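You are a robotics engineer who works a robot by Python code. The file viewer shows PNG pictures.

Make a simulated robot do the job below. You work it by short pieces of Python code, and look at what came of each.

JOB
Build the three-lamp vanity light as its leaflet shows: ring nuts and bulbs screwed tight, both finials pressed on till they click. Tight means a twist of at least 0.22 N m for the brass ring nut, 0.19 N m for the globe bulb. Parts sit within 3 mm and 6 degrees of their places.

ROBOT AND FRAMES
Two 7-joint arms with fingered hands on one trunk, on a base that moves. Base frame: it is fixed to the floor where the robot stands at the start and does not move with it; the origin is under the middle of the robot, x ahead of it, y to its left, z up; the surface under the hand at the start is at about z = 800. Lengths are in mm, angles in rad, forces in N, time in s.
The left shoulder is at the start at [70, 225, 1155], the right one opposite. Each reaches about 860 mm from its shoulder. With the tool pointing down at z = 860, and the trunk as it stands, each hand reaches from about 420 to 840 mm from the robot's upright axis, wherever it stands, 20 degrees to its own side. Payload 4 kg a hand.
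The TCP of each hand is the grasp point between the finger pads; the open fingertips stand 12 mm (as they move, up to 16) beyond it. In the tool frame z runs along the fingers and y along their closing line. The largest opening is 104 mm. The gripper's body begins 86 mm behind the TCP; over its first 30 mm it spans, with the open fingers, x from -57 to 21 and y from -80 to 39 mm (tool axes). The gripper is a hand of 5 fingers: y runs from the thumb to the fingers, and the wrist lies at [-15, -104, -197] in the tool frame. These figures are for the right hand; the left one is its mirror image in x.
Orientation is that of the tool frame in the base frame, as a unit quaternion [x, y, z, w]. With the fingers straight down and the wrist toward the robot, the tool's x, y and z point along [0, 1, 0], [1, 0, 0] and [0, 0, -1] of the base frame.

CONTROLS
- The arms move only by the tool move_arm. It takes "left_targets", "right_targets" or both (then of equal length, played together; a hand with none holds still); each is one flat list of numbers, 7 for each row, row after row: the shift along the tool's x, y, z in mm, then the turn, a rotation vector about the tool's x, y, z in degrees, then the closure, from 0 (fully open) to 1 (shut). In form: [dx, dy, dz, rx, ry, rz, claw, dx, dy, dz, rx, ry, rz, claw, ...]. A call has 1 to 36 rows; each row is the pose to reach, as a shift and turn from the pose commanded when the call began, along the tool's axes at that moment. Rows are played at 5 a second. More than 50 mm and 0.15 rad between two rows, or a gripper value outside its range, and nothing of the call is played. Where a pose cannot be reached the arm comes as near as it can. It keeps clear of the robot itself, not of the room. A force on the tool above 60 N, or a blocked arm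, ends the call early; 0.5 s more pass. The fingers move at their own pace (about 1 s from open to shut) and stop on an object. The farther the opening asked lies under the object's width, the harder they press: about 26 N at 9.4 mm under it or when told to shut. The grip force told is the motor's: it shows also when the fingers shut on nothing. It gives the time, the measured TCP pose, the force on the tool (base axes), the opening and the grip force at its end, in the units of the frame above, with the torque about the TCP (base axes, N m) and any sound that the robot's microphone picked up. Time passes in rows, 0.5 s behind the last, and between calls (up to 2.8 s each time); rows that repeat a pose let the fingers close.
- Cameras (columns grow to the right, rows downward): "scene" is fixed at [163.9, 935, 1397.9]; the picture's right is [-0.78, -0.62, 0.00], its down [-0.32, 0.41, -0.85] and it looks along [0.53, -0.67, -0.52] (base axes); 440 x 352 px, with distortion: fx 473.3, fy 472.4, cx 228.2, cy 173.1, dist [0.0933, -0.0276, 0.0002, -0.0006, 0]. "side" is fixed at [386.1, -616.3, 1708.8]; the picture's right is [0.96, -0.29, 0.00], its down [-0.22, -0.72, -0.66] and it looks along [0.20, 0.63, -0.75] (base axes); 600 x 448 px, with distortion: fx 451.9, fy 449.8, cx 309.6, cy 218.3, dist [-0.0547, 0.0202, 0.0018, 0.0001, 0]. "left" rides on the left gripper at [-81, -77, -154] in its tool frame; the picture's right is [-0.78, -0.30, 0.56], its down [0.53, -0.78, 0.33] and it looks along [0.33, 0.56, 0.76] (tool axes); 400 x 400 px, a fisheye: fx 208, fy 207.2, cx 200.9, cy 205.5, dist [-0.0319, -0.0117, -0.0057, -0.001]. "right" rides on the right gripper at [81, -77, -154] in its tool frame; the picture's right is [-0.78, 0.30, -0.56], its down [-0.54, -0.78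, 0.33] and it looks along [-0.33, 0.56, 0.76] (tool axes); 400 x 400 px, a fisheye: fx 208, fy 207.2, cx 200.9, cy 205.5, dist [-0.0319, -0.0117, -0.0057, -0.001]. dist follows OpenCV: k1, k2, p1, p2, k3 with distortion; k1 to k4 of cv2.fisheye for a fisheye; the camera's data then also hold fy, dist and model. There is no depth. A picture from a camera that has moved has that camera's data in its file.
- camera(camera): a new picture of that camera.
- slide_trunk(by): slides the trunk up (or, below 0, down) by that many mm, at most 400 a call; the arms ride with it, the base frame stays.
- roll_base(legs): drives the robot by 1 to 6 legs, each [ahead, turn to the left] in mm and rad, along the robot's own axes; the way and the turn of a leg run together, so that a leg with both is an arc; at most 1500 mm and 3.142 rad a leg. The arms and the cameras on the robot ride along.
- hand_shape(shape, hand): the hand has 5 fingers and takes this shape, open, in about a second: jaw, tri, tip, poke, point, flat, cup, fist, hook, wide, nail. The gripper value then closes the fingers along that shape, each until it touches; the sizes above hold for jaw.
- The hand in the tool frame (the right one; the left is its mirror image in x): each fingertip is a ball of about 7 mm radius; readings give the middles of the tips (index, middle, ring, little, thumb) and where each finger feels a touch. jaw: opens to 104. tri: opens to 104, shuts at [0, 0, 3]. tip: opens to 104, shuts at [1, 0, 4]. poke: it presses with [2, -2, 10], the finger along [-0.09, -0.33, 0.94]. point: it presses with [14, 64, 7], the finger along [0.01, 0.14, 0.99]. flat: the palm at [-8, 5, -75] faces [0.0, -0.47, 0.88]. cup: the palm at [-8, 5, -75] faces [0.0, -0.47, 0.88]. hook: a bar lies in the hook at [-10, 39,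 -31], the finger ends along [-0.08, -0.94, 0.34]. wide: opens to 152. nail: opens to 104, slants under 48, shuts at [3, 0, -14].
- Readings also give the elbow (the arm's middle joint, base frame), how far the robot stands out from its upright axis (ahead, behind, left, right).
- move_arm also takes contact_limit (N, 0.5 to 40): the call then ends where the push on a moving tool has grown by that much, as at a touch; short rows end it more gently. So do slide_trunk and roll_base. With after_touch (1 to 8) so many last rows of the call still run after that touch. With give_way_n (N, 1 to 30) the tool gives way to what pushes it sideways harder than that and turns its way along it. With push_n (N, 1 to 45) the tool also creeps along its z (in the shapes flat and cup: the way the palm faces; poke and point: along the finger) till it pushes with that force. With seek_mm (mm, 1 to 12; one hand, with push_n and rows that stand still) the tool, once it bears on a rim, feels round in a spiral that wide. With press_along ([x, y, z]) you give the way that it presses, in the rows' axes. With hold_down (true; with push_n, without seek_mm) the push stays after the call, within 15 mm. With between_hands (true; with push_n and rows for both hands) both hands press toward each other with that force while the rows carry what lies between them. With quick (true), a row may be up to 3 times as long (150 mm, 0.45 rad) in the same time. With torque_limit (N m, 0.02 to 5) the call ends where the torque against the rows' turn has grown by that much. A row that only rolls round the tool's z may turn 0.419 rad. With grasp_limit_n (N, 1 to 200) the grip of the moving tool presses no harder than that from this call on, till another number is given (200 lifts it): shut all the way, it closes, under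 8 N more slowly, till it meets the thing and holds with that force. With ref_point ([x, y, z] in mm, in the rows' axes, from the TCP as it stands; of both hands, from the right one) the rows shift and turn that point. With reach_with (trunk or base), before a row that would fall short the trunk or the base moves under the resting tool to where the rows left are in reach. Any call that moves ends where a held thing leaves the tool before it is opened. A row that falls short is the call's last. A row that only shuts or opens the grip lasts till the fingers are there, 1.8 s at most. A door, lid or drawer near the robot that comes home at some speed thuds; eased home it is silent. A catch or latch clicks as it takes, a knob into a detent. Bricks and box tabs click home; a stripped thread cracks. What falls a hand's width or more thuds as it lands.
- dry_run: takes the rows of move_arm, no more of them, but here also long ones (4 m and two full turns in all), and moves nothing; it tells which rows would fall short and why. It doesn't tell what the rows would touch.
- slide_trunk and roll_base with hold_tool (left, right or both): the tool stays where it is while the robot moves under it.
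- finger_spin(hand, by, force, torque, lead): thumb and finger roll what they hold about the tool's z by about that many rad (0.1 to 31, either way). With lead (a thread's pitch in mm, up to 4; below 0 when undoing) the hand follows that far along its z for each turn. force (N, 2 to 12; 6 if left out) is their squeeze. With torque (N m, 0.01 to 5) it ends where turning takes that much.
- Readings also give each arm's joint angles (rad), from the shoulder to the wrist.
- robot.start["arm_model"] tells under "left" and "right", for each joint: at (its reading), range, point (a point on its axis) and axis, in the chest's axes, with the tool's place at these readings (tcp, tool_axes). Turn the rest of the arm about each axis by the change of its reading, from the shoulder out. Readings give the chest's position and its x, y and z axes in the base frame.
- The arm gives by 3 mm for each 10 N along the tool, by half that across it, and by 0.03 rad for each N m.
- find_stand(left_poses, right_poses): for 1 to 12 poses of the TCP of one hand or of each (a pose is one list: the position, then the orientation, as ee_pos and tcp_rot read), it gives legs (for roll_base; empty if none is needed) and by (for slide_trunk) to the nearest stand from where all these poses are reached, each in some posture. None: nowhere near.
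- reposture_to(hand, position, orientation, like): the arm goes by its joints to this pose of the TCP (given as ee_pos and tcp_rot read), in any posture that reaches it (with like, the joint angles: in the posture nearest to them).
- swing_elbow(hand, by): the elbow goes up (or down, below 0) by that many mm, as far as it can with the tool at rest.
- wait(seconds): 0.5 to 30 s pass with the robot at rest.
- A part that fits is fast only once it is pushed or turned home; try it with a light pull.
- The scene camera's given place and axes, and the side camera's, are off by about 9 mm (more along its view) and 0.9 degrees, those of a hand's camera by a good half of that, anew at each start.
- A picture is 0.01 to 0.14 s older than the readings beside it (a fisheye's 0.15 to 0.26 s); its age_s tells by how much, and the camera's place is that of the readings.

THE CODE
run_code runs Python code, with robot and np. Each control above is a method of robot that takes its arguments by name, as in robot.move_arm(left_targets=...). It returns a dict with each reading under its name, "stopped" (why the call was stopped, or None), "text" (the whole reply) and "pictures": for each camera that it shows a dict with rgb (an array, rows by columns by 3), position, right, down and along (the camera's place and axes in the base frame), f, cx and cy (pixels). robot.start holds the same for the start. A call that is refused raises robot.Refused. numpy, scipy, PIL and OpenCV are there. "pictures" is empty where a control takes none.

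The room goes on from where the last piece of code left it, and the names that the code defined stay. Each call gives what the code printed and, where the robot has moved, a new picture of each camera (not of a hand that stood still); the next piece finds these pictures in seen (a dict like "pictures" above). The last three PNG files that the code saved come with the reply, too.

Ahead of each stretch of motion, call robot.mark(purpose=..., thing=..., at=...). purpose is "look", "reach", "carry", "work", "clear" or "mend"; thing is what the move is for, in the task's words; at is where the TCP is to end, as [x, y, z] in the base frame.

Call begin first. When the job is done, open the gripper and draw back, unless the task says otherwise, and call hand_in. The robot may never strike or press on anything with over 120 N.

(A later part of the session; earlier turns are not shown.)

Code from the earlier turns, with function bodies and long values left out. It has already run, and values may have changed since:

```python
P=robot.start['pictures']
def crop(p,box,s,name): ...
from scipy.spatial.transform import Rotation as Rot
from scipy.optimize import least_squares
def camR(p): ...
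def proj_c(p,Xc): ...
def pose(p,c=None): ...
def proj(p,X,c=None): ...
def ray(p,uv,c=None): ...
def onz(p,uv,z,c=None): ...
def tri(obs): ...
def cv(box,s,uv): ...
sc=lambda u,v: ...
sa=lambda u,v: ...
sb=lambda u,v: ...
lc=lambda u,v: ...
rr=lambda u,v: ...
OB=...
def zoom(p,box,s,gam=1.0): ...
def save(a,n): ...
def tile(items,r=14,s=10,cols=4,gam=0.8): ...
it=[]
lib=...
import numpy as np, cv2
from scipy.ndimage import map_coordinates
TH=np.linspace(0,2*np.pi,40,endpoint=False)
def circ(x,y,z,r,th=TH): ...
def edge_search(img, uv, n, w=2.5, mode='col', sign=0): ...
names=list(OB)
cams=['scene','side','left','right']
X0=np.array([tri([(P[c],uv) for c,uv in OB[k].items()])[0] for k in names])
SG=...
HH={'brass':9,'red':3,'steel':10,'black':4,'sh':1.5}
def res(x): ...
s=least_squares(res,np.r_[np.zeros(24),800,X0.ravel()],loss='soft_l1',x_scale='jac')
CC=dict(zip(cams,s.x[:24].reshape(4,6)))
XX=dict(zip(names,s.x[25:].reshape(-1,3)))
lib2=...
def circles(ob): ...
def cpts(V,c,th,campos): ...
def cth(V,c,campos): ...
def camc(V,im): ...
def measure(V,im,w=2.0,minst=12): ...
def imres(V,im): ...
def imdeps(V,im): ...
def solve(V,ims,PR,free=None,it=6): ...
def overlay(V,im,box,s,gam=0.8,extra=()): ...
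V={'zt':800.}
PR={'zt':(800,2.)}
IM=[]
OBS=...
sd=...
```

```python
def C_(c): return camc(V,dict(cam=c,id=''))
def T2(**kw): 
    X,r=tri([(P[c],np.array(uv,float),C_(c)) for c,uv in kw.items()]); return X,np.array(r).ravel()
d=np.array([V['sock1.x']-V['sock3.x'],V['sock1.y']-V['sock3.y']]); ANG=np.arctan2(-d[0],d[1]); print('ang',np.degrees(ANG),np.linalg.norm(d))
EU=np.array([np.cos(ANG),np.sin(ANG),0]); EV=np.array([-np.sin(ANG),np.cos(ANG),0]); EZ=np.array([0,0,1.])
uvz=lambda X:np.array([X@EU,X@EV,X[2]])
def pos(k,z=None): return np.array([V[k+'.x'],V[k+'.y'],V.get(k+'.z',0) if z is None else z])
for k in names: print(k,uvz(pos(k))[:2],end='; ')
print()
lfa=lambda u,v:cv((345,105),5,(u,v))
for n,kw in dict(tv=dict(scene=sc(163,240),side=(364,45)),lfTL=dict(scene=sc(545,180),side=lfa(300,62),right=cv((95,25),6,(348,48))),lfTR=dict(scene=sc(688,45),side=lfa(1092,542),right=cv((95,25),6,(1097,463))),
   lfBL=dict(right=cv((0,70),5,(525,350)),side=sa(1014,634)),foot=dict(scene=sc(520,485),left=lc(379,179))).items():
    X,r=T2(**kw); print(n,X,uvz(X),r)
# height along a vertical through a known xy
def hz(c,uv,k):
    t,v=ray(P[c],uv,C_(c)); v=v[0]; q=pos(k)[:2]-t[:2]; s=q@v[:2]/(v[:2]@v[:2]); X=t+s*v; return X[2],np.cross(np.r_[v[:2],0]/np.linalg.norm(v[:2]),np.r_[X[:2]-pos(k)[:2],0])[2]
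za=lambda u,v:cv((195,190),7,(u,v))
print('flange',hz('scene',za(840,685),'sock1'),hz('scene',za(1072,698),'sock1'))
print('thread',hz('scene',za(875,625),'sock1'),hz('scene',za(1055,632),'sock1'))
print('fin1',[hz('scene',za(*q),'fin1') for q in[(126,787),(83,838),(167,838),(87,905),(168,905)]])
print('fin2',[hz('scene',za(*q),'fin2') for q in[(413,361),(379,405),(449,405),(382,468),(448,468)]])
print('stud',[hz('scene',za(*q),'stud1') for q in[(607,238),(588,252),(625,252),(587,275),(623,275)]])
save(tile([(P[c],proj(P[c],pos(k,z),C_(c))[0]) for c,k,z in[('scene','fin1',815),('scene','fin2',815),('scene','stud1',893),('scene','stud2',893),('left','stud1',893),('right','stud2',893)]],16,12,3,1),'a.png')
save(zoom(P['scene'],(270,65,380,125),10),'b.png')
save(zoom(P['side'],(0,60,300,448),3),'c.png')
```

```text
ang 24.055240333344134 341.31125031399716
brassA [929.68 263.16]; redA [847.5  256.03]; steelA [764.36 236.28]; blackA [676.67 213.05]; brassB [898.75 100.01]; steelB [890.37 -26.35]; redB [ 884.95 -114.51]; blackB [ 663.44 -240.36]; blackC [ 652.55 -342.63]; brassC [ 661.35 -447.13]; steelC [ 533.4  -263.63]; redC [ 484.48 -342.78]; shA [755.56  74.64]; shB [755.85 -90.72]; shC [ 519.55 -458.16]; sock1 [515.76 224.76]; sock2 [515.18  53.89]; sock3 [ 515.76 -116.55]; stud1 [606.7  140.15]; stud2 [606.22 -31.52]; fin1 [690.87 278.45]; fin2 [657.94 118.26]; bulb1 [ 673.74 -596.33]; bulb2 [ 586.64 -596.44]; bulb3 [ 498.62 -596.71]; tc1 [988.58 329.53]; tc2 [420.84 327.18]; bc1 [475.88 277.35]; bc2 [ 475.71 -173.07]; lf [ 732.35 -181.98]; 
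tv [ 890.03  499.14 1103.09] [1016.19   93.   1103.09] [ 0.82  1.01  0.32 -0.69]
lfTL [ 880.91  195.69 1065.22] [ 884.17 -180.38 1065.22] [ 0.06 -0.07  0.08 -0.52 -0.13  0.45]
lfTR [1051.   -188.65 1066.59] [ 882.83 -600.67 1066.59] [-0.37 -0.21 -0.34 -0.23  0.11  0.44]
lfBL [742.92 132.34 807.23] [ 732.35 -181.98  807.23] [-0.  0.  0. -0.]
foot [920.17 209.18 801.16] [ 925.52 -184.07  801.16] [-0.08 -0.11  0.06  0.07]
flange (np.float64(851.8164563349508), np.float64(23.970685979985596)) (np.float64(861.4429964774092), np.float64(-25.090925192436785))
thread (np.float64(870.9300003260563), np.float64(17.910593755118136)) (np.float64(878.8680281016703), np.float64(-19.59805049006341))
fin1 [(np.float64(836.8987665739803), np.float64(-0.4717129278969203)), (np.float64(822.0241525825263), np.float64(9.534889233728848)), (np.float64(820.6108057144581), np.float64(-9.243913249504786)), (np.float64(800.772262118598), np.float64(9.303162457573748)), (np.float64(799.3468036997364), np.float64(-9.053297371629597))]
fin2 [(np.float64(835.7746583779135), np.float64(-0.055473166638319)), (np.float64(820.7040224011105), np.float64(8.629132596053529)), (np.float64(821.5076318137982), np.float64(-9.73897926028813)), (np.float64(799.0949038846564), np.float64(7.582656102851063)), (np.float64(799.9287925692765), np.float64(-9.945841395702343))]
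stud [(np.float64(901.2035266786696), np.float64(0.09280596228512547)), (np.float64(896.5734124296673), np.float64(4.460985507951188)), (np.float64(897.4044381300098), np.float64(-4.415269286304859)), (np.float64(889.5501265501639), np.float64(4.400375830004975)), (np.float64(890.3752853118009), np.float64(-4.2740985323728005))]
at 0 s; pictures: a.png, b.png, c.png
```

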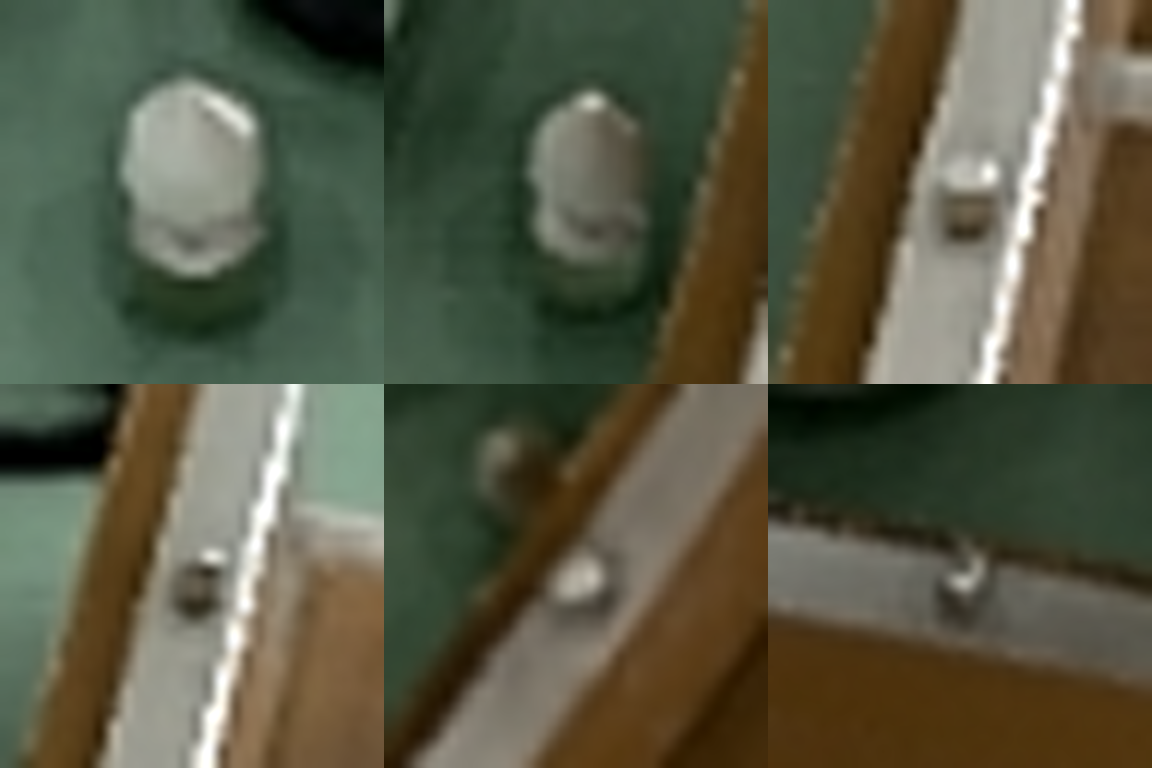

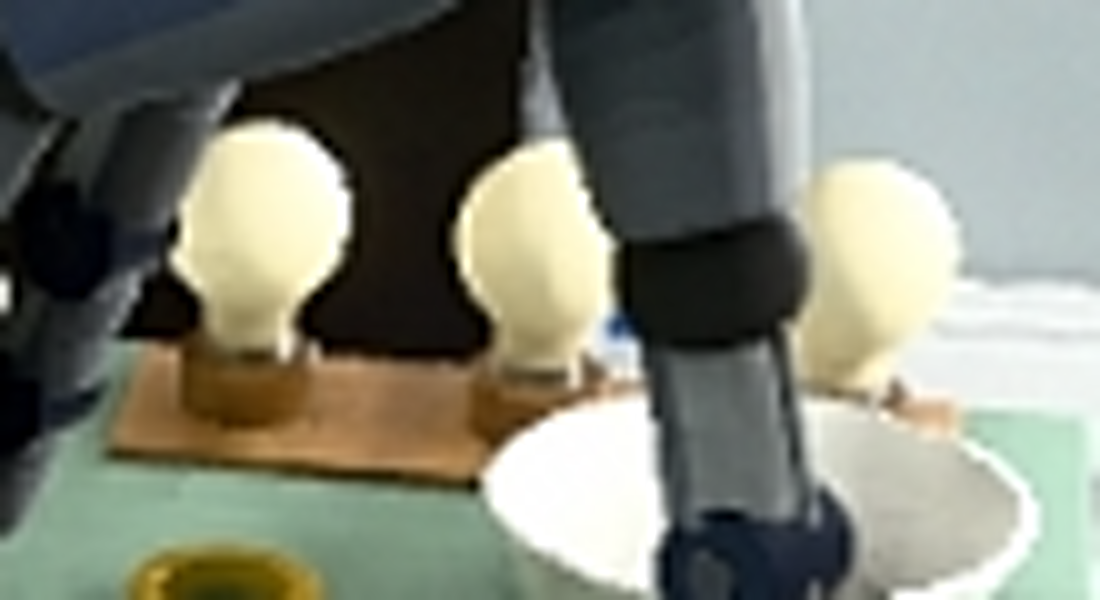

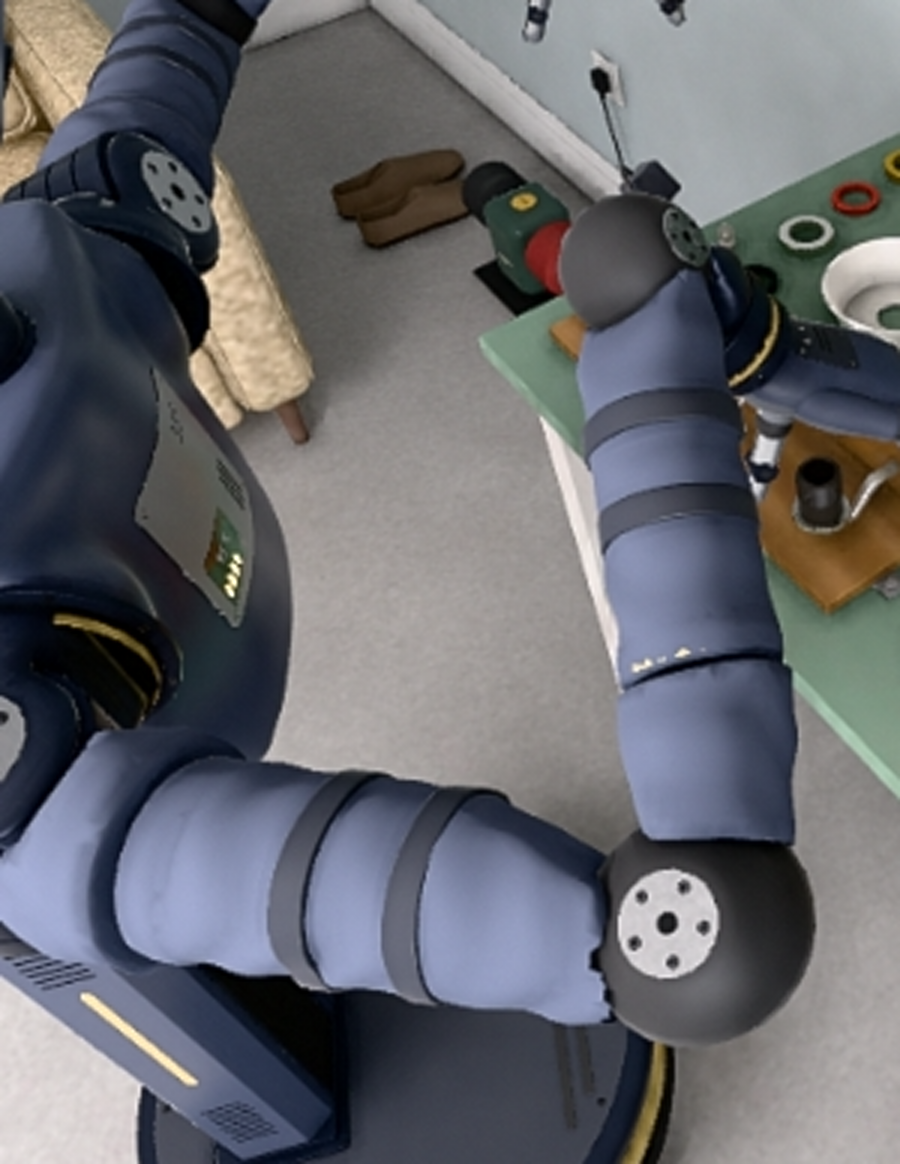

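```python
AM=robot.start['arm_model']
def rotm(a,t):
    K=np.array([[0,-a[2],a[1]],[a[2],0,-a[0]],[-a[1],a[0],0]]); return np.eye(3)+np.sin(t)*K+(1-np.cos(t))*K@K
ARM={h:dict(q0=np.array(m['at']),rg=np.array(m['range']),pt=np.array(m['point']),ax=np.array(m['axis'])/np.linalg.norm(m['axis'],axis=1)[:,None],tcp=np.array(m['tcp']),R=np.array(m['tool_axes']).T) for h,m in AM.items()}
def fk(h,q):
    A=ARM[h]; R=np.eye(3); t=np.zeros(3); pts=[]; axs=[]
    for i in range(7):
        pts.append(R@A['pt'][i]+t); axs.append(R@A['ax'][i])
        Ri=rotm(A['ax'][i],q[i]-A['q0'][i]); t=t+R@(A['pt'][i]-Ri@A['pt'][i]); R=R@Ri
    return R@A['tcp']+t,R@A['R'],np.array(pts),np.array(axs)
def ik(h,p,Rt,q,it=60,k0=0.15):
    A=ARM[h]; q=np.array(q,float); lo,hi=A['rg'].T; mid=(lo+hi)/2; hw=(hi-lo)/2
    for n in range(it):
        t,R,pts,axs=fk(h,q); e=np.r_[(p-t)/300,Rot.from_matrix(Rt@R.T).as_rotvec()]
        J=np.r_[np.cross(axs,t-pts).T/300,axs.T]
        Jp=J.T@np.linalg.inv(J@J.T+1e-3*np.eye(6)); z=(q-mid)/hw
        dq=Jp@e+((np.eye(7)-Jp@J)@(-k0*z**5/hw*3) if n<it-8 else 0)
        q=np.clip(q+dq/max(1,np.abs(dq).max()/0.3),lo+.01,hi-.01)
    t,R,pts,axs=fk(h,q)
    return q,np.linalg.norm(p-t)+300*Rot.from_matrix(Rt@R.T).magnitude(),pts
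RD=np.array([[0,1,0],[1,0,0],[0,0,-1.]]).T
def Rz(a): return rotm([0,0,1.],a)
def test(h,uv,z,yaw,st,q=None):
    u0,v0,psi,cz=st
    p=Rz(-psi)@np.array([uv[0]-u0,uv[1]-v0,z-cz]); Rt=Rz(np.radians(yaw)-psi)@RD
    q,e,pts=ik(h,p,Rt,ARM[h]['q0'] if q is None else q)
    mg=np.minimum(q-ARM[h]['rg'][:,0],ARM[h]['rg'][:,1]-q)
    return q,e,mg.min(),int(mg.argmin()),pts[3]+[0,0,cz]
U={k:uvz(pos(k))[:2] for k in names}
def table(st):
    print('STAND',st)
    for h,lst,yaws in(('left',[('brassA',810),('brassB',810),('steelB',810),('redB',810),('fin1',820),('fin2',820),('shA',840),('shB',840),('stud1',920),('stud2',920),('sock1',870),('sock1',960),('sock2',870),('sock2',960),('sock3',870),('sock3',960)],(0,-20,-45,-70,-90)),
                      ('right',[('bulb1',865),('bulb3',865),('brassC',810),('blackB',810),('redC',810),('steelC',810),('shC',840),('shB',840),('sock3',870),('sock3',1000),('sock2',870),('sock2',1000),('sock1',950),('sock1',1000)],(-20,0,20,45,70,90))):
        print(h,yaws)
        for k,z in lst:
            o=[]
            for y in yaws:
                q,e,m,j,el=test(h,U[k],z,y,st); o.append('   --     ' if e>2 else f'{m:.2f}j{j+1} {el[2]:4.0f}')
            print(f'  {k:7s}{z}',' | '.join(o))
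table((170,-50,0,1120))
```

```text
STAND (170, -50, 0, 1120)
left (0, -20, -45, -70, -90)
  brassA 810    --      |    --      |    --      |    --      |    --     
  brassB 810    --      |    --      |    --      |    --      |    --     
  steelB 810    --      |    --      |    --      |    --      |    --     
  redB   810    --      |    --      |    --      |    --      |    --     
  fin1   820 0.52j4  985 | 0.60j4  977 | 0.77j4  979 | 0.71j6  993 | 0.56j6 1014
  fin2   820 0.34j4  983 | 0.37j4  969 | 0.48j4  965 | 0.64j4  971 | 0.73j6  986
  shA    840    --      |    --      |    --      |    --      | 0.67j6 1006
  shB    840    --      |    --      |    --      |    --      |    --     
  stud1  920 0.09j4 1088 | 0.13j4 1054 | 0.25j4 1037 | 0.41j4 1033 | 0.55j4 1043
  stud2  920    --      |    --      |    --      | 0.44j4 1036 | 0.57j4 1037
  sock1  870    --      |    --      | 0.07j4  979 | 0.22j4 1021 | 0.34j4 1052
  sock1  960    --      |    --      | 0.06j4 1035 | 0.22j4 1064 | 0.33j4 1083
  sock2  870    --      |    --      |    --      | 0.08j4  986 | 0.20j4  993
  sock2  960    --      |    --      |    --      | 0.07j4 1063 | 0.19j4 1058
  sock3  870    --      | 0.25j4 1133 | 0.22j4 1053 | 0.29j4 1007 | 0.40j4 1000
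  sock3  960    --      |    --      |    --      |    --      | 0.39j4 1081
right (-20, 0, 20, 45, 70, 90)
  bulb1  865 0.55j7 1113 |    --      |    --      |    --      |    --      |    --     
  bulb3  865 0.37j4 1242 |    --      |    --      |    --      |    --      |    --     
  brassC 810 0.43j5 1082 | 0.53j4 1092 |    --      |    --      |    --      |    --     
  blackB 810 0.38j4 1090 | 0.35j5 1058 | 0.40j4 1057 | 0.11j7 1089 |    --      |    --     
  redC   810    --      |    --      |    --      | 0.09j4 1231 |    --      |    --     
  steelC 810    --      |    --      |    --      | 0.10j4 1084 |    --      |    --     
  shC    840 0.06j4 1165 | 0.14j4 1188 | 0.25j4 1276 |    --      |    --      |    --     
  shB    840 0.64j3 1139 | 0.59j5 1116 | 0.64j5 1099 | 0.29j7 1109 |    --      |    --     
  sock3  870 0.06j4 1246 |    --      |    --      |    --      | 0.10j4 1105 |    --     
  sock3  1000 0.08j4 1331 |    --      |    --      |    --      | 0.12j4 1124 |    --     
  sock2  870 0.13j2 1211 | 0.23j2 1205 | 0.35j4 1184 | 0.32j4 1132 | 0.38j4 1127 | 0.12j7 1146
  sock2  1000 0.22j2 1327 | 0.33j2 1318 | 0.37j4 1294 | 0.34j4 1246 | 0.39j4 1204 | 0.04j7 1146
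  sock1  950    --      |    --      |    --      | 0.09j2 1198 | 0.18j2 1183 | 0.05j7 1151
  sock1  1000    --      |    --      |    --      | 0.10j2 1243 | 0.18j2 1218 | 0.03j7 1177
at 0 s; pictures: none, as the robot has not moved
```

```python
for h in('left','right'):
    t,R,pts,axs=fk(h,np.zeros(7)); print(h,t);print(R);print(np.c_[pts,axs])
```

```text
left [  34.68  209.92 -860.31]
[[ 0.   0.8 -0.6]
 [ 1.  -0.   0. ]
 [ 0.  -0.6 -0.8]]
[[  69.8   154.8     0.1     0.     -1.     -0.  ]
 [  69.8   224.8     0.1     1.     -0.      0.  ]
 [  69.85  224.84  -98.91   -0.     -0.      1.  ]
 [  89.88  224.83 -329.95   -0.     -1.     -0.  ]
 [  69.93  224.85 -429.1    -0.     -0.      1.  ]
 [  69.98  224.84 -639.98   -0.     -1.     -0.  ]
 [  69.99  224.86 -694.96   -0.     -0.      1.  ]]
right [  34.44 -210.04 -860.36]
[[-0.   0.8 -0.6]
 [ 1.   0.  -0. ]
 [ 0.  -0.6 -0.8]]
[[  69.8  -155.2     0.1     0.     -1.     -0.  ]
 [  69.71 -225.2     0.1    -1.      0.     -0.  ]
 [  69.78 -225.15  -98.95    0.      0.     -1.  ]
 [  89.73 -225.11 -329.92    0.     -1.     -0.  ]
 [  69.71 -225.06 -429.16    0.      0.     -1.  ]
 [  69.68 -225.04 -639.98    0.     -1.     -0.  ]
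 [  69.69 -225.04 -694.96    0.      0.     -1.  ]]
at 0 s; pictures: none, as the robot has not moved
```

```python
S0=np.array([69.9,224.9,0]); A0=np.array([20,0,-330.]); B0=np.array([-20,0,-310.])
t_,RT0,_,_=fk('left',np.zeros(7)); WT=RT0.T@(np.array([69.95,224.85,-640])-t_)
RG=ARM['left']['rg']; MY=np.diag([1,-1,1.]); MX=np.diag([-1,1,1.])
q4s=np.linspace(0.13,2.6,500); d4=np.array([np.linalg.norm(A0+rotm([0,-1,0],a)@B0) for a in q4s])
wrap=lambda a:(a+np.pi)%(2*np.pi)-np.pi
def iks(h,p,R,n=72):
    if h=='right': p=MY@p; R=MY@R@MX
    W=p+R@WT; d=np.linalg.norm(W-S0)
    if d>d4.max() or d<d4.min(): return np.zeros((0,7)),np.zeros((0,3))
    q4=np.interp(-d,-d4,q4s); R4=rotm([0,-1,0],q4); w0=(A0+R4@B0); w0/=np.linalg.norm(w0); w=(W-S0)/d
    ax=np.cross(w0,w); Ra=rotm(ax/np.linalg.norm(ax),np.arccos(w0@w))
    Rs=Rot.from_rotvec(np.linspace(0,2*np.pi,n,endpoint=False)[:,None]*w)*Rot.from_matrix(Ra)
    e=Rs.as_euler('YXZ'); Rw=(Rs*Rot.from_matrix(R4)).inv()*Rot.from_matrix(R@RT0.T); f=Rw.as_euler('ZYZ'); el=Rs.apply(A0)+S0
    Q=[];E=[]
    for a in (np.c_[-e[:,0],e[:,1],e[:,2]],wrap(np.c_[-e[:,0]+np.pi,np.pi-e[:,1],e[:,2]+np.pi])):
        for b in (np.c_[f[:,0],-f[:,1],f[:,2]],wrap(np.c_[f[:,0]+np.pi,f[:,1],f[:,2]+np.pi])):
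            Q.append(np.c_[a,np.full(n,q4),b]); E.append(el)
    Q=np.vstack(Q);E=np.vstack(E); ok=((Q>RG[:,0])&(Q<RG[:,1])).all(1)
    return Q[ok],(E[ok]@MY if h=='right' else E[ok])
for h in('left','right'):
    t,R,_,_=fk(h,ARM[h]['q0']); Q,E=iks(h,t,R); i=np.abs(Q-ARM[h]['q0']).sum(1).argmin(); print(Q[i],ARM[h]['q0'])
BR={'left':-1,'right':1}
def test(h,uv,z,yaw,st,br=None):
    u0,v0,psi,cz=st
    p=Rz(-psi)@np.array([uv[0]-u0,uv[1]-v0,z-cz]); Rt=Rz(np.radians(yaw)-psi)@RD
    Q,E=iks(h,p,Rt); ok=(np.sign(Q[:,5])==(br or BR[h]))&(E[:,2]+cz>985)&(E[:,1]*(1 if h=='left' else -1)>80)&(Q[:,1]<np.pi/2+0.6)
    if not ok.any(): return None
    Q=Q[ok];E=E[ok]; mg=np.minimum(Q-RG[:,0],RG[:,1]-Q); i=mg.min(1).argmax()
    return Q[i],mg[i].min(),int(mg[i].argmin()),E[i]+[0,0,cz]
LL=[('brassA',810),('brassB',810),('steelB',810),('redB',810),('fin1',820),('fin2',820),('shA',840),('shB',840),('stud1',920),('stud2',920),('sock1',870),('sock1',960),('sock2',870),('sock2',960),('sock3',870)]
RL=[('bulb1',865),('bulb3',865),('brassC',810),('blackB',810),('redC',810),('steelC',810),('shC',840),('shB',840),('sock3',870),('sock3',1000),('sock2',870),('sock2',1000),('sock1',950),('sock1',1000)]
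def table(st):
    print('STAND',st)
    for h,lst,yaws in(('left',LL,(0,-20,-45,-70,-90)),('right',RL,(-20,0,20,45,70,90))):
        print(h,yaws)
        for k,z in lst:
            o=[]
            for y in yaws:
                r=test(h,U[k],z,y,st); o.append('   --      ' if r is None else f'{r[1]:.2f}j{r[2]+1} {r[3][2]:4.0f}')
            print(f'  {k:7s}{z:4d}',' | '.join(o))
table((150,-50,0,1155))
```

```text
[ 0.46  1.45  0.23  1.99  1.48 -1.66  0.39] [ 0.38  1.48  0.29  1.98  1.5  -1.63  0.39]
[ 1.61  0.52 -1.16  2.   -2.03  1.84 -1.84] [ 1.62  0.53 -1.18  2.   -2.02  1.82 -1.83]
STAND (150, -50, 0, 1155)
left (0, -20, -45, -70, -90)
  brassA  810 0.44j4 1026 |    --       |    --       |    --       |    --      
  brassB  810 0.73j2 1080 | 0.75j2 1075 | 0.41j4 1029 |    --       |    --      
  steelB  810 0.44j2 1072 | 0.49j2 1077 | 0.35j4 1050 |    --       |    --      
  redB    810    --       | 0.18j2 1076 |    --       |    --       |    --      
  fin1    820 0.63j4  997 | 0.72j4  991 | 0.89j4 1005 | 0.93j6 1065 | 0.74j6 1082
  fin2    820 0.45j4 1003 | 0.48j4  995 | 0.59j4  989 | 0.76j4 1000 | 0.92j4 1058
  shA     840 0.82j4 1090 | 0.85j4 1007 | 0.97j4 1020 | 1.05j2 1078 | 0.88j6 1081
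  shB     840 0.57j2 1070 | 0.66j2 1078 | 0.71j2 1071 | 0.68j2 1077 | 0.59j2 1092
  stud1   920 0.17j4  986 | 0.21j4  996 | 0.32j4  989 | 0.49j4 1000 | 0.63j4 1046
  stud2   920 0.37j4 1149 | 0.34j4 1022 | 0.39j4  992 | 0.52j4 1003 | 0.66j4 1030
  sock1   870    --       | 0.02j4  985 | 0.16j4  996 | 0.31j4 1001 | 0.43j4 1002
  sock1   960    --       |    --       | 0.11j4  997 | 0.27j4  987 | 0.39j4 1032
  sock2   870    --       |    --       | 0.05j4  993 | 0.18j4 1005 | 0.30j4  988
  sock2   960    --       |    --       |    --       | 0.13j4  987 | 0.26j4  993
  sock3   870 0.39j4 1179 | 0.32j4 1057 | 0.30j4  985 | 0.38j4 1000 | 0.49j4  988
right (-20, 0, 20, 45, 70, 90)
  bulb1   865 0.60j7 1146 | 0.52j2 1195 | 0.58j3 1178 | 0.94j6 1132 | 0.60j6 1137 | 0.21j4 1108
  bulb3   865 0.44j4 1280 | 0.55j3 1230 | 0.63j2 1191 | 0.74j2 1173 | 0.82j2 1199 | 0.70j2 1229
  brassC  810 0.39j5 1143 | 0.59j5 1095 | 0.28j2 1195 | 0.69j7 1127 | 1.00j6 1109 | 0.78j6 1119
  blackB  810 0.40j5 1158 | 0.32j5 1169 | 0.44j5 1080 | 0.24j3 1186 | 0.59j7 1132 | 0.97j4 1077
  redC    810    --       |    --       | 0.06j4  995 | 0.19j4 1000 | 0.33j4  998 | 0.44j4  993
  steelC  810 0.08j4 1069 | 0.04j5 1090 | 0.11j4 1005 | 0.22j4 1104 | 0.36j4 1003 | 0.48j4 1003
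  shC     840 0.15j4  987 | 0.23j4 1022 | 0.34j4 1228 | 0.50j4  999 | 0.66j4 1042 | 0.77j4 1138
  shB     840 0.63j3 1148 | 0.58j3 1159 | 0.64j5 1133 | 0.31j7 1201 | 0.50j7 1152 | 0.78j2 1093
  sock3   870 0.14j4 1142 | 0.06j4  989 | 0.03j4 1004 | 0.08j4 1001 | 0.19j4 1131 | 0.23j7  999
  sock3  1000 0.10j4 1247 | 0.02j4 1132 |    --       | 0.04j4  985 | 0.13j7 1195 | 0.28j4 1287
  sock2   870 0.21j2 1153 | 0.32j2 1145 | 0.42j4 1114 | 0.39j4 1063 | 0.46j4 1077 | 0.17j7 1280
  sock2  1000 0.25j2 1284 | 0.35j2 1282 | 0.39j4 1209 | 0.36j4 1105 | 0.43j4 1110 | 0.36j7 1373
  sock1   950    --       |    --       |    --       | 0.11j2 1138 | 0.19j2 1147 | 0.05j2 1302
  sock1  1000    --       |    --       |    --       | 0.11j2 1211 | 0.19j2 1200 | 0.08j7 1320
at 0 s; pictures: none, as the robot has not moved
```

```python
t,v=ray(P['side'],[96.5,260],C_('side')); print('chest front',t+v[0]*(-t[1]/v[0][1]))
t,v=ray(P['side'],[224,425],C_('side')); print('base',onz(P['side'],[[224,425],[47,430]],150,C_('side')))
import time; t0=time.time()
TL=[('left','brassA',810,(0,10)),('left','redB',810,(-25,-15)),('left','steelB',810,(-15,)),('left','sock1',870,(-45,-70)),('left','sock2',870,(-55,-80)),('left','sock2',960,(-55,-80)),('left','stud1',920,(-45,-70)),
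    ('right','bulb1',865,(-20,0,20)),('right','redC',810,(20,45)),('right','sock3',870,(20,45,60)),('right','sock3',1000,(20,45,60)),('right','sock1',950,(45,60,75)),('right','sock1',1000,(45,60,75))]
out=[]
for psi in(0,-8,-16,-24):
  for u0 in(70,100,130,160):
    for v0 in(-90,-50,-10,30):
      for cz in(1155,1100):
        st=(u0,v0,np.radians(psi),cz); ms=[]
        for h,k,z,ys in TL:
            m=max([(r[1] if r else -1) for r in [test(h,U[k],z,y,st) for y in ys]]); ms.append(m)
            if m<0: break
        if min(ms)>0: out.append((min(ms),psi,u0,v0,cz,np.array(ms)))
out.sort(key=lambda a:-a[0])
for o in out[:25]: print(o[1:])
print(time.time()-t0)
```

```text
chest front [ 143.87    0.   1004.39]
base [[ 267.68  -87.26  150.  ]
 [-300.25   56.34  150.  ]]
(-8, 130, -10, 1100, array([0.78, 0.36, 0.63, 0.2 , 0.17, 0.18, 0.43, 0.66, 0.32, 0.26, 0.23, 0.17, 0.17]))
(-8, 130, -10, 1155, array([0.67, 0.22, 0.58, 0.24, 0.21, 0.16, 0.43, 0.73, 0.31, 0.3 , 0.19, 0.16, 0.17]))
(-16, 100, 30, 1100, array([0.78, 0.15, 0.69, 0.17, 0.19, 0.2 , 0.42, 0.55, 0.42, 0.4 , 0.34, 0.11, 0.11]))
(-16, 130, 30, 1155, array([0.93, 0.48, 0.74, 0.12, 0.13, 0.08, 0.32, 0.51, 0.44, 0.32, 0.29, 0.13, 0.12]))
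(-8, 160, 30, 1155, array([0.95, 0.27, 0.56, 0.09, 0.15, 0.1 , 0.31, 0.83, 0.4 , 0.19, 0.07, 0.28, 0.29]))
(-16, 130, 30, 1100, array([1.02, 0.54, 0.78, 0.07, 0.09, 0.11, 0.31, 0.5 , 0.41, 0.29, 0.3 , 0.12, 0.13]))
(0, 160, -90, 1155, array([0.54, 0.42, 0.63, 0.36, 0.21, 0.16, 0.49, 0.71, 0.1 , 0.15, 0.11, 0.07, 0.07]))
(0, 160, -50, 1155, array([0.63, 0.27, 0.53, 0.28, 0.2 , 0.16, 0.45, 0.61, 0.17, 0.11, 0.07, 0.19, 0.19]))
(-8, 160, -10, 1100, array([1.01, 0.49, 0.72, 0.1 , 0.07, 0.08, 0.32, 0.61, 0.23, 0.16, 0.21, 0.17, 0.17]))
(0, 160, -50, 1100, array([0.74, 0.33, 0.57, 0.24, 0.16, 0.18, 0.45, 0.66, 0.08, 0.07, 0.12, 0.2 , 0.2 ]))
(-8, 160, -10, 1155, array([0.93, 0.44, 0.68, 0.15, 0.11, 0.06, 0.32, 0.69, 0.31, 0.2 , 0.16, 0.16, 0.16]))
(-8, 160, 30, 1100, array([1.02, 0.34, 0.6 , 0.05, 0.1 , 0.12, 0.31, 0.75, 0.33, 0.15, 0.12, 0.29, 0.29]))
(0, 160, -10, 1100, array([0.78, 0.15, 0.45, 0.18, 0.18, 0.19, 0.43, 0.6 , 0.17, 0.04, 0.1 , 0.31, 0.32]))
(-8, 160, -50, 1100, array([0.98, 0.62, 0.82, 0.18, 0.06, 0.07, 0.34, 0.56, 0.15, 0.18, 0.23, 0.04, 0.05]))
(-8, 160, -50, 1155, array([0.89, 0.58, 0.79, 0.22, 0.1 , 0.05, 0.35, 0.61, 0.23, 0.22, 0.18, 0.04, 0.04]))
(-8, 130, -50, 1100, array([0.73, 0.52, 0.74, 0.26, 0.16, 0.17, 0.45, 0.53, 0.1 , 0.28, 0.26, 0.04, 0.04]))
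(-8, 130, -50, 1155, array([0.61, 0.46, 0.7 , 0.3 , 0.2 , 0.15, 0.46, 0.6 , 0.18, 0.32, 0.29, 0.04, 0.04]))
(-8, 100, -50, 1100, array([0.29, 0.22, 0.62, 0.36, 0.26, 0.28, 0.57, 0.55, 0.19, 0.36, 0.36, 0.03, 0.02]))
(0, 160, -90, 1100, array([0.67, 0.46, 0.67, 0.32, 0.17, 0.18, 0.48, 0.69, 0.01, 0.11, 0.16, 0.07, 0.07]))
(-16, 130, -10, 1100, array([0.99, 0.68, 0.89, 0.13, 0.07, 0.08, 0.33, 0.7 , 0.25, 0.3 , 0.34, 0.01, 0.01]))
4.913308143615723
at 0 s; pictures: none, as the robot has not moved
```

```python
S=dict(robot.start)
LOG=[]
def upd(r,show=()):
    global S
    S={**S,**r}; LOG.append({k:v for k,v in r.items() if k!='pictures'})
    if r.get('stopped'): print('STOPPED:',r['stopped'])
    return r
def tp(h): return np.array(S[h+'_ee_pos'],float),Rot.from_quat(S[h+'_tcp_rot']).as_matrix()
def yaw_of(R): return np.degrees(wrap(np.arctan2(R[1,1],R[0,1])-ANG))
def RY(y): return Rz(np.radians(y)+ANG)@RD
def W(u,v,z): return u*EU+v*EV+z*EZ
robot.mark(purpose='reach',thing='finial',at=[414,573,1132])
r=upd(robot.roll_base(legs=[[30,0.28],[100,0]])); print(r['text'])
r=upd(robot.hand_shape(shape='tip',hand='left')); print(r['text'])
```

```text
clock: 2.7
left_ee_pos: [413.1, 573.5, 1132.2]
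left_tcp_rot: [0.602, 0.798, 0.0, 0.0]
left_force: [0.3, 0.5, 0.2]
left_wrist_torque: [0.0, -0.02, -0.01]
left_opening: 103.6
left_grip_force: 0.0
left_shape: jaw
left_fingertips: [[-6.2, 58.8, 3.7], [10.9, 59.1, 4.1], [27.8, 60.6, 0.4], [42.2, 58.1, -19.3], [-0.8, -59.1, 2.6]]
left_joint angles: [0.384, 1.477, 0.286, 1.984, 1.497, -1.628, 0.387]
left_elbow: [66.0, 590.8, 1139.2]
right_ee_pos: [626.8, 99.0, 1094.6]
right_tcp_rot: [0.601, 0.799, 0.0, 0.0]
right_force: [-1.0, -0.7, 0.0]
right_wrist_torque: [0.01, -0.02, -0.01]
right_opening: 103.6
right_grip_force: 0.0
right_shape: jaw
right_fingertips: [[6.3, 58.2, 2.9], [-11.0, 58.2, 3.6], [-27.7, 58.7, 0.2], [-43.0, 57.0, -18.5], [-0.4, -59.2, 2.0]]
right_joint angles: [1.623, 0.525, -1.18, 1.997, -2.016, 1.826, -1.831]
right_elbow: [576.3, -231.5, 1179.1]
trunk travel left (down, up): [-650.0, 290.0]
robot x, y, heading: [127.2, 33.9, 0.283]
stands out: [578.0, 270.0, 621.0, 447.0]
chest position: [125.2, 30.9, 1154.0]
chest axes: [[0.9614, 0.2752, 0.0009], [-0.2752, 0.9614, -0.0001], [-0.0008, -0.0002, 1.0]]
clock: 3.6
left_ee_pos: [413.5, 572.6, 1131.4]
left_tcp_rot: [0.602, 0.798, 0.0, 0.0]
left_force: [0.3, 0.5, -0.1]
left_wrist_torque: [0.01, -0.01, 0.01]
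left_opening: 101.6
left_grip_force: 0.0
left_shape: tip
left_fingertips: [[0.7, 55.7, 2.9], [9.5, -2.9, -42.7], [24.9, -6.9, -50.2], [36.9, -8.9, -55.1], [-0.8, -59.1, 2.6]]
left_joint angles: [0.384, 1.477, 0.286, 1.984, 1.497, -1.63, 0.387]
left_elbow: [66.0, 590.8, 1139.2]
right_ee_pos: [627.7, 100.9, 1094.2]
right_tcp_rot: [0.601, 0.799, 0.0, 0.0]
right_force: [-0.1, -0.2, 0.1]
right_wrist_torque: [0.02, 0.04, -0.01]
right_opening: 103.6
right_grip_force: 0.0
right_shape: jaw
right_fingertips: [[6.3, 58.2, 2.9], [-11.0, 58.2, 3.6], [-27.7, 58.7, 0.2], [-43.0, 57.0, -18.5], [-0.4, -59.2, 2.0]]
right_joint angles: [1.623, 0.527, -1.18, 1.997, -2.016, 1.826, -1.831]
right_elbow: [576.3, -231.5, 1179.1]
trunk travel left (down, up): [-650.0, 290.0]
robot x, y, heading: [127.2, 33.9, 0.283]
stands out: [579.0, 270.0, 621.0, 447.0]
chest position: [125.9, 32.7, 1155.2]
chest axes: [[0.9614, 0.2752, -0.0001], [-0.2752, 0.9614, -0.0001], [0.0001, 0.0002, 1.0]]
at 4 s; pictures: scene, right, left, side
```

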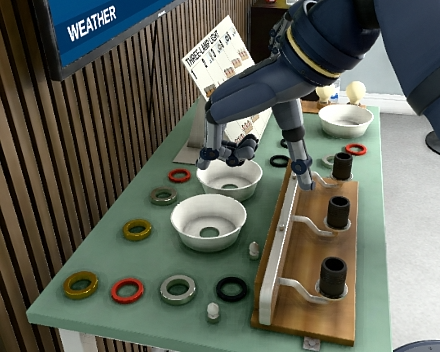

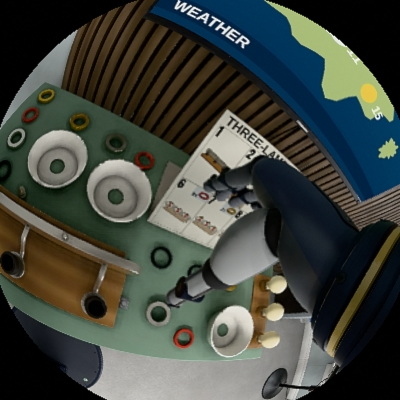

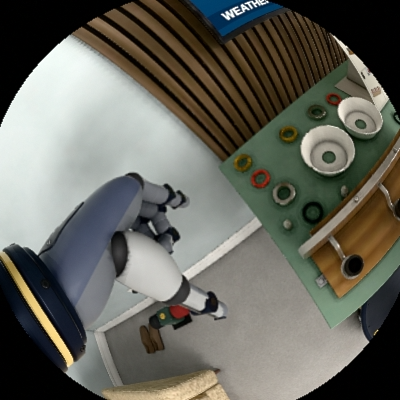

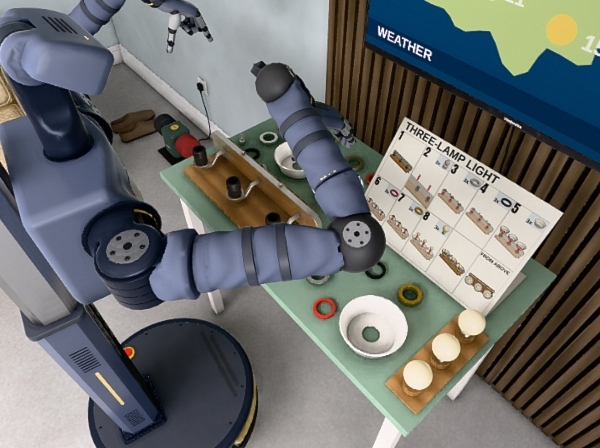

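```python
def camtool(h,p,S_=None):
    S_=S_ or S; t=np.array(S_[h+'_ee_pos']); R=Rot.from_quat(S_[h+'_tcp_rot']).as_matrix()
    return R.T@(p['position']-t),Rot.from_matrix(R.T@camR(p)).as_rotvec()
for h in('left','right'):
    print(h,camtool(h,P[h],robot.start),camtool(h,seen[h]))
    c=robot.camera(camera=h); print(c.keys()); p=c['pictures'][h]; print(p['position'],seen[h]['position'],p['age_s'],c.get(h+'_ee_pos'),np.abs(p['rgb'].astype(int)-seen[h]['rgb']).mean())
NI=[0]
def addim(cam,p,obs,pts=(),sp=0.8,sr=0.001,mask=None):
    NI[0]+=1; im=dict(id=f'{cam}_{NI[0]}',cam=cam,p=p,obs=obs.split(),pts=list(pts),E=[],S=dict(S))
    if mask: im['mask']=mask
    if cam in('left','right'):
        for i in range(6): V[f'{im["id"]}#{i}']=0.; PR[f'{im["id"]}#{i}']=(0,sp if i<3 else sr)
    IM.append(im); return im
for im in IM[2:4]:
    for i in range(6): V[f'{im["id"]}#{i}']=0.; PR[f'{im["id"]}#{i}']=(0,0.8 if i<3 else 0.001)
def refit(new,ws=(3,2,1.5),allims=False):
    global sd
    for w in ws:
        for im in (IM if allims else new): measure(V,im,w)
        sd=solve(V,IM,PR,it=2)
def report(ks=None):
    print('zt',round(V['zt'],2),'sock.h',round(V['sock.h'],2))
    for c in cams: cc=C_(c); print(c,cc[:3],np.degrees(cc[3:]))
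    print('; '.join(f"{k} {uvz(pos(k))[:2]}±{sd.get(k+'.x',0):.1f}" for k in (ks or names)))
i1=addim('right',seen['right'],'brassA redA steelA brassB steelB redB blackB steelC redC shA shB shC sock3 sock2 bulb1 bulb2 bulb3')
i2=addim('left',seen['left'],'brassA redA steelA blackA brassB steelB shA shB sock1')
i3=addim('side',seen['side'],'sock1 sock2')
i4=addim('scene',seen['scene'],'shC bulb3')
refit([i1,i2,i3,i4]); report()
save(overlay(V,i1,(0,80,300,370),4),'a.png'); save(overlay(V,i2,(220,90,400,300),5),'b.png'); save(overlay(V,i3,(160,100,340,250),6),'c.png')
```

```text
left (array([ -80.58,  -75.48, -154.62]), array([-0.67, -0.67, -2.51])) (array([ -81.89,  -76.32, -155.8 ]), array([-0.67, -0.67, -2.51]))
dict_keys(['stopped', 'text', 'taken', 'pictures'])
[ 362.6  472.9 1287.2] [ 362.6  472.9 1287.2] 0.194 None 2.7771916666666665
right (array([  82.9,  -78.4, -156.5]), array([-0.68,  0.67,  2.51])) (array([  81.02,  -77.68, -154.2 ]), array([-0.67,  0.67,  2.51]))
dict_keys(['stopped', 'text', 'taken', 'pictures'])
[ 530.6  157.2 1248.4] [ 530.6  157.2 1248.4] 0.226 None 10.82873125
zt 801.27 sock.h 104.89
scene [3.54 1.17 9.94] [ 0.17 -0.33  0.64]
side [ 1.84 -5.67 -6.6 ] [ 0.09  0.19 -0.74]
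left [ 1.13 -1.99  5.55] [ 0.49 -0.06 -0.31]
right [0.75 3.71 5.53] [ 0.13  0.1  -0.07]
brassA [928.81 259.66]±2.4; redA [846.78 252.84]±2.2; steelA [763.22 233.02]±2.0; blackA [675.59 209.76]±1.9; brassB [897.99  97.07]±2.3; steelB [889.06 -28.72]±2.4; redB [ 885.31 -119.25]±2.5; blackB [ 663.29 -241.92]±2.2; blackC [ 652.43 -344.05]±2.3; brassC [ 661.4  -448.29]±2.5; steelC [ 533.5  -265.12]±2.0; redC [ 484.63 -344.11]±2.1; shA [754.7   71.99]±2.0; shB [755.13 -92.81]±2.2; shC [ 519.33 -459.35]±2.3; sock1 [514.84 220.76]±1.7; sock2 [514.63  51.45]±1.7; sock3 [ 515.36 -118.82]±1.9; stud1 [605.83 137.21]±2.1; stud2 [605.65 -33.8 ]±2.0; fin1 [689.79 275.07]±2.1; fin2 [657.11 115.42]±2.2; bulb1 [ 674.66 -597.2 ]±2.8; bulb2 [ 587.23 -597.39]±2.7; bulb3 [ 498.99 -597.65]±2.6; tc1 [987.64 326.04]±2.9; tc2 [420.76 323.14]±2.2; bc1 [475.25 274.05]±1.9; bc2 [ 475.92 -174.83]±2.0; lf [ 731.89 -183.81]±3.0
at 4 s; pictures: a.png, b.png, c.png
```

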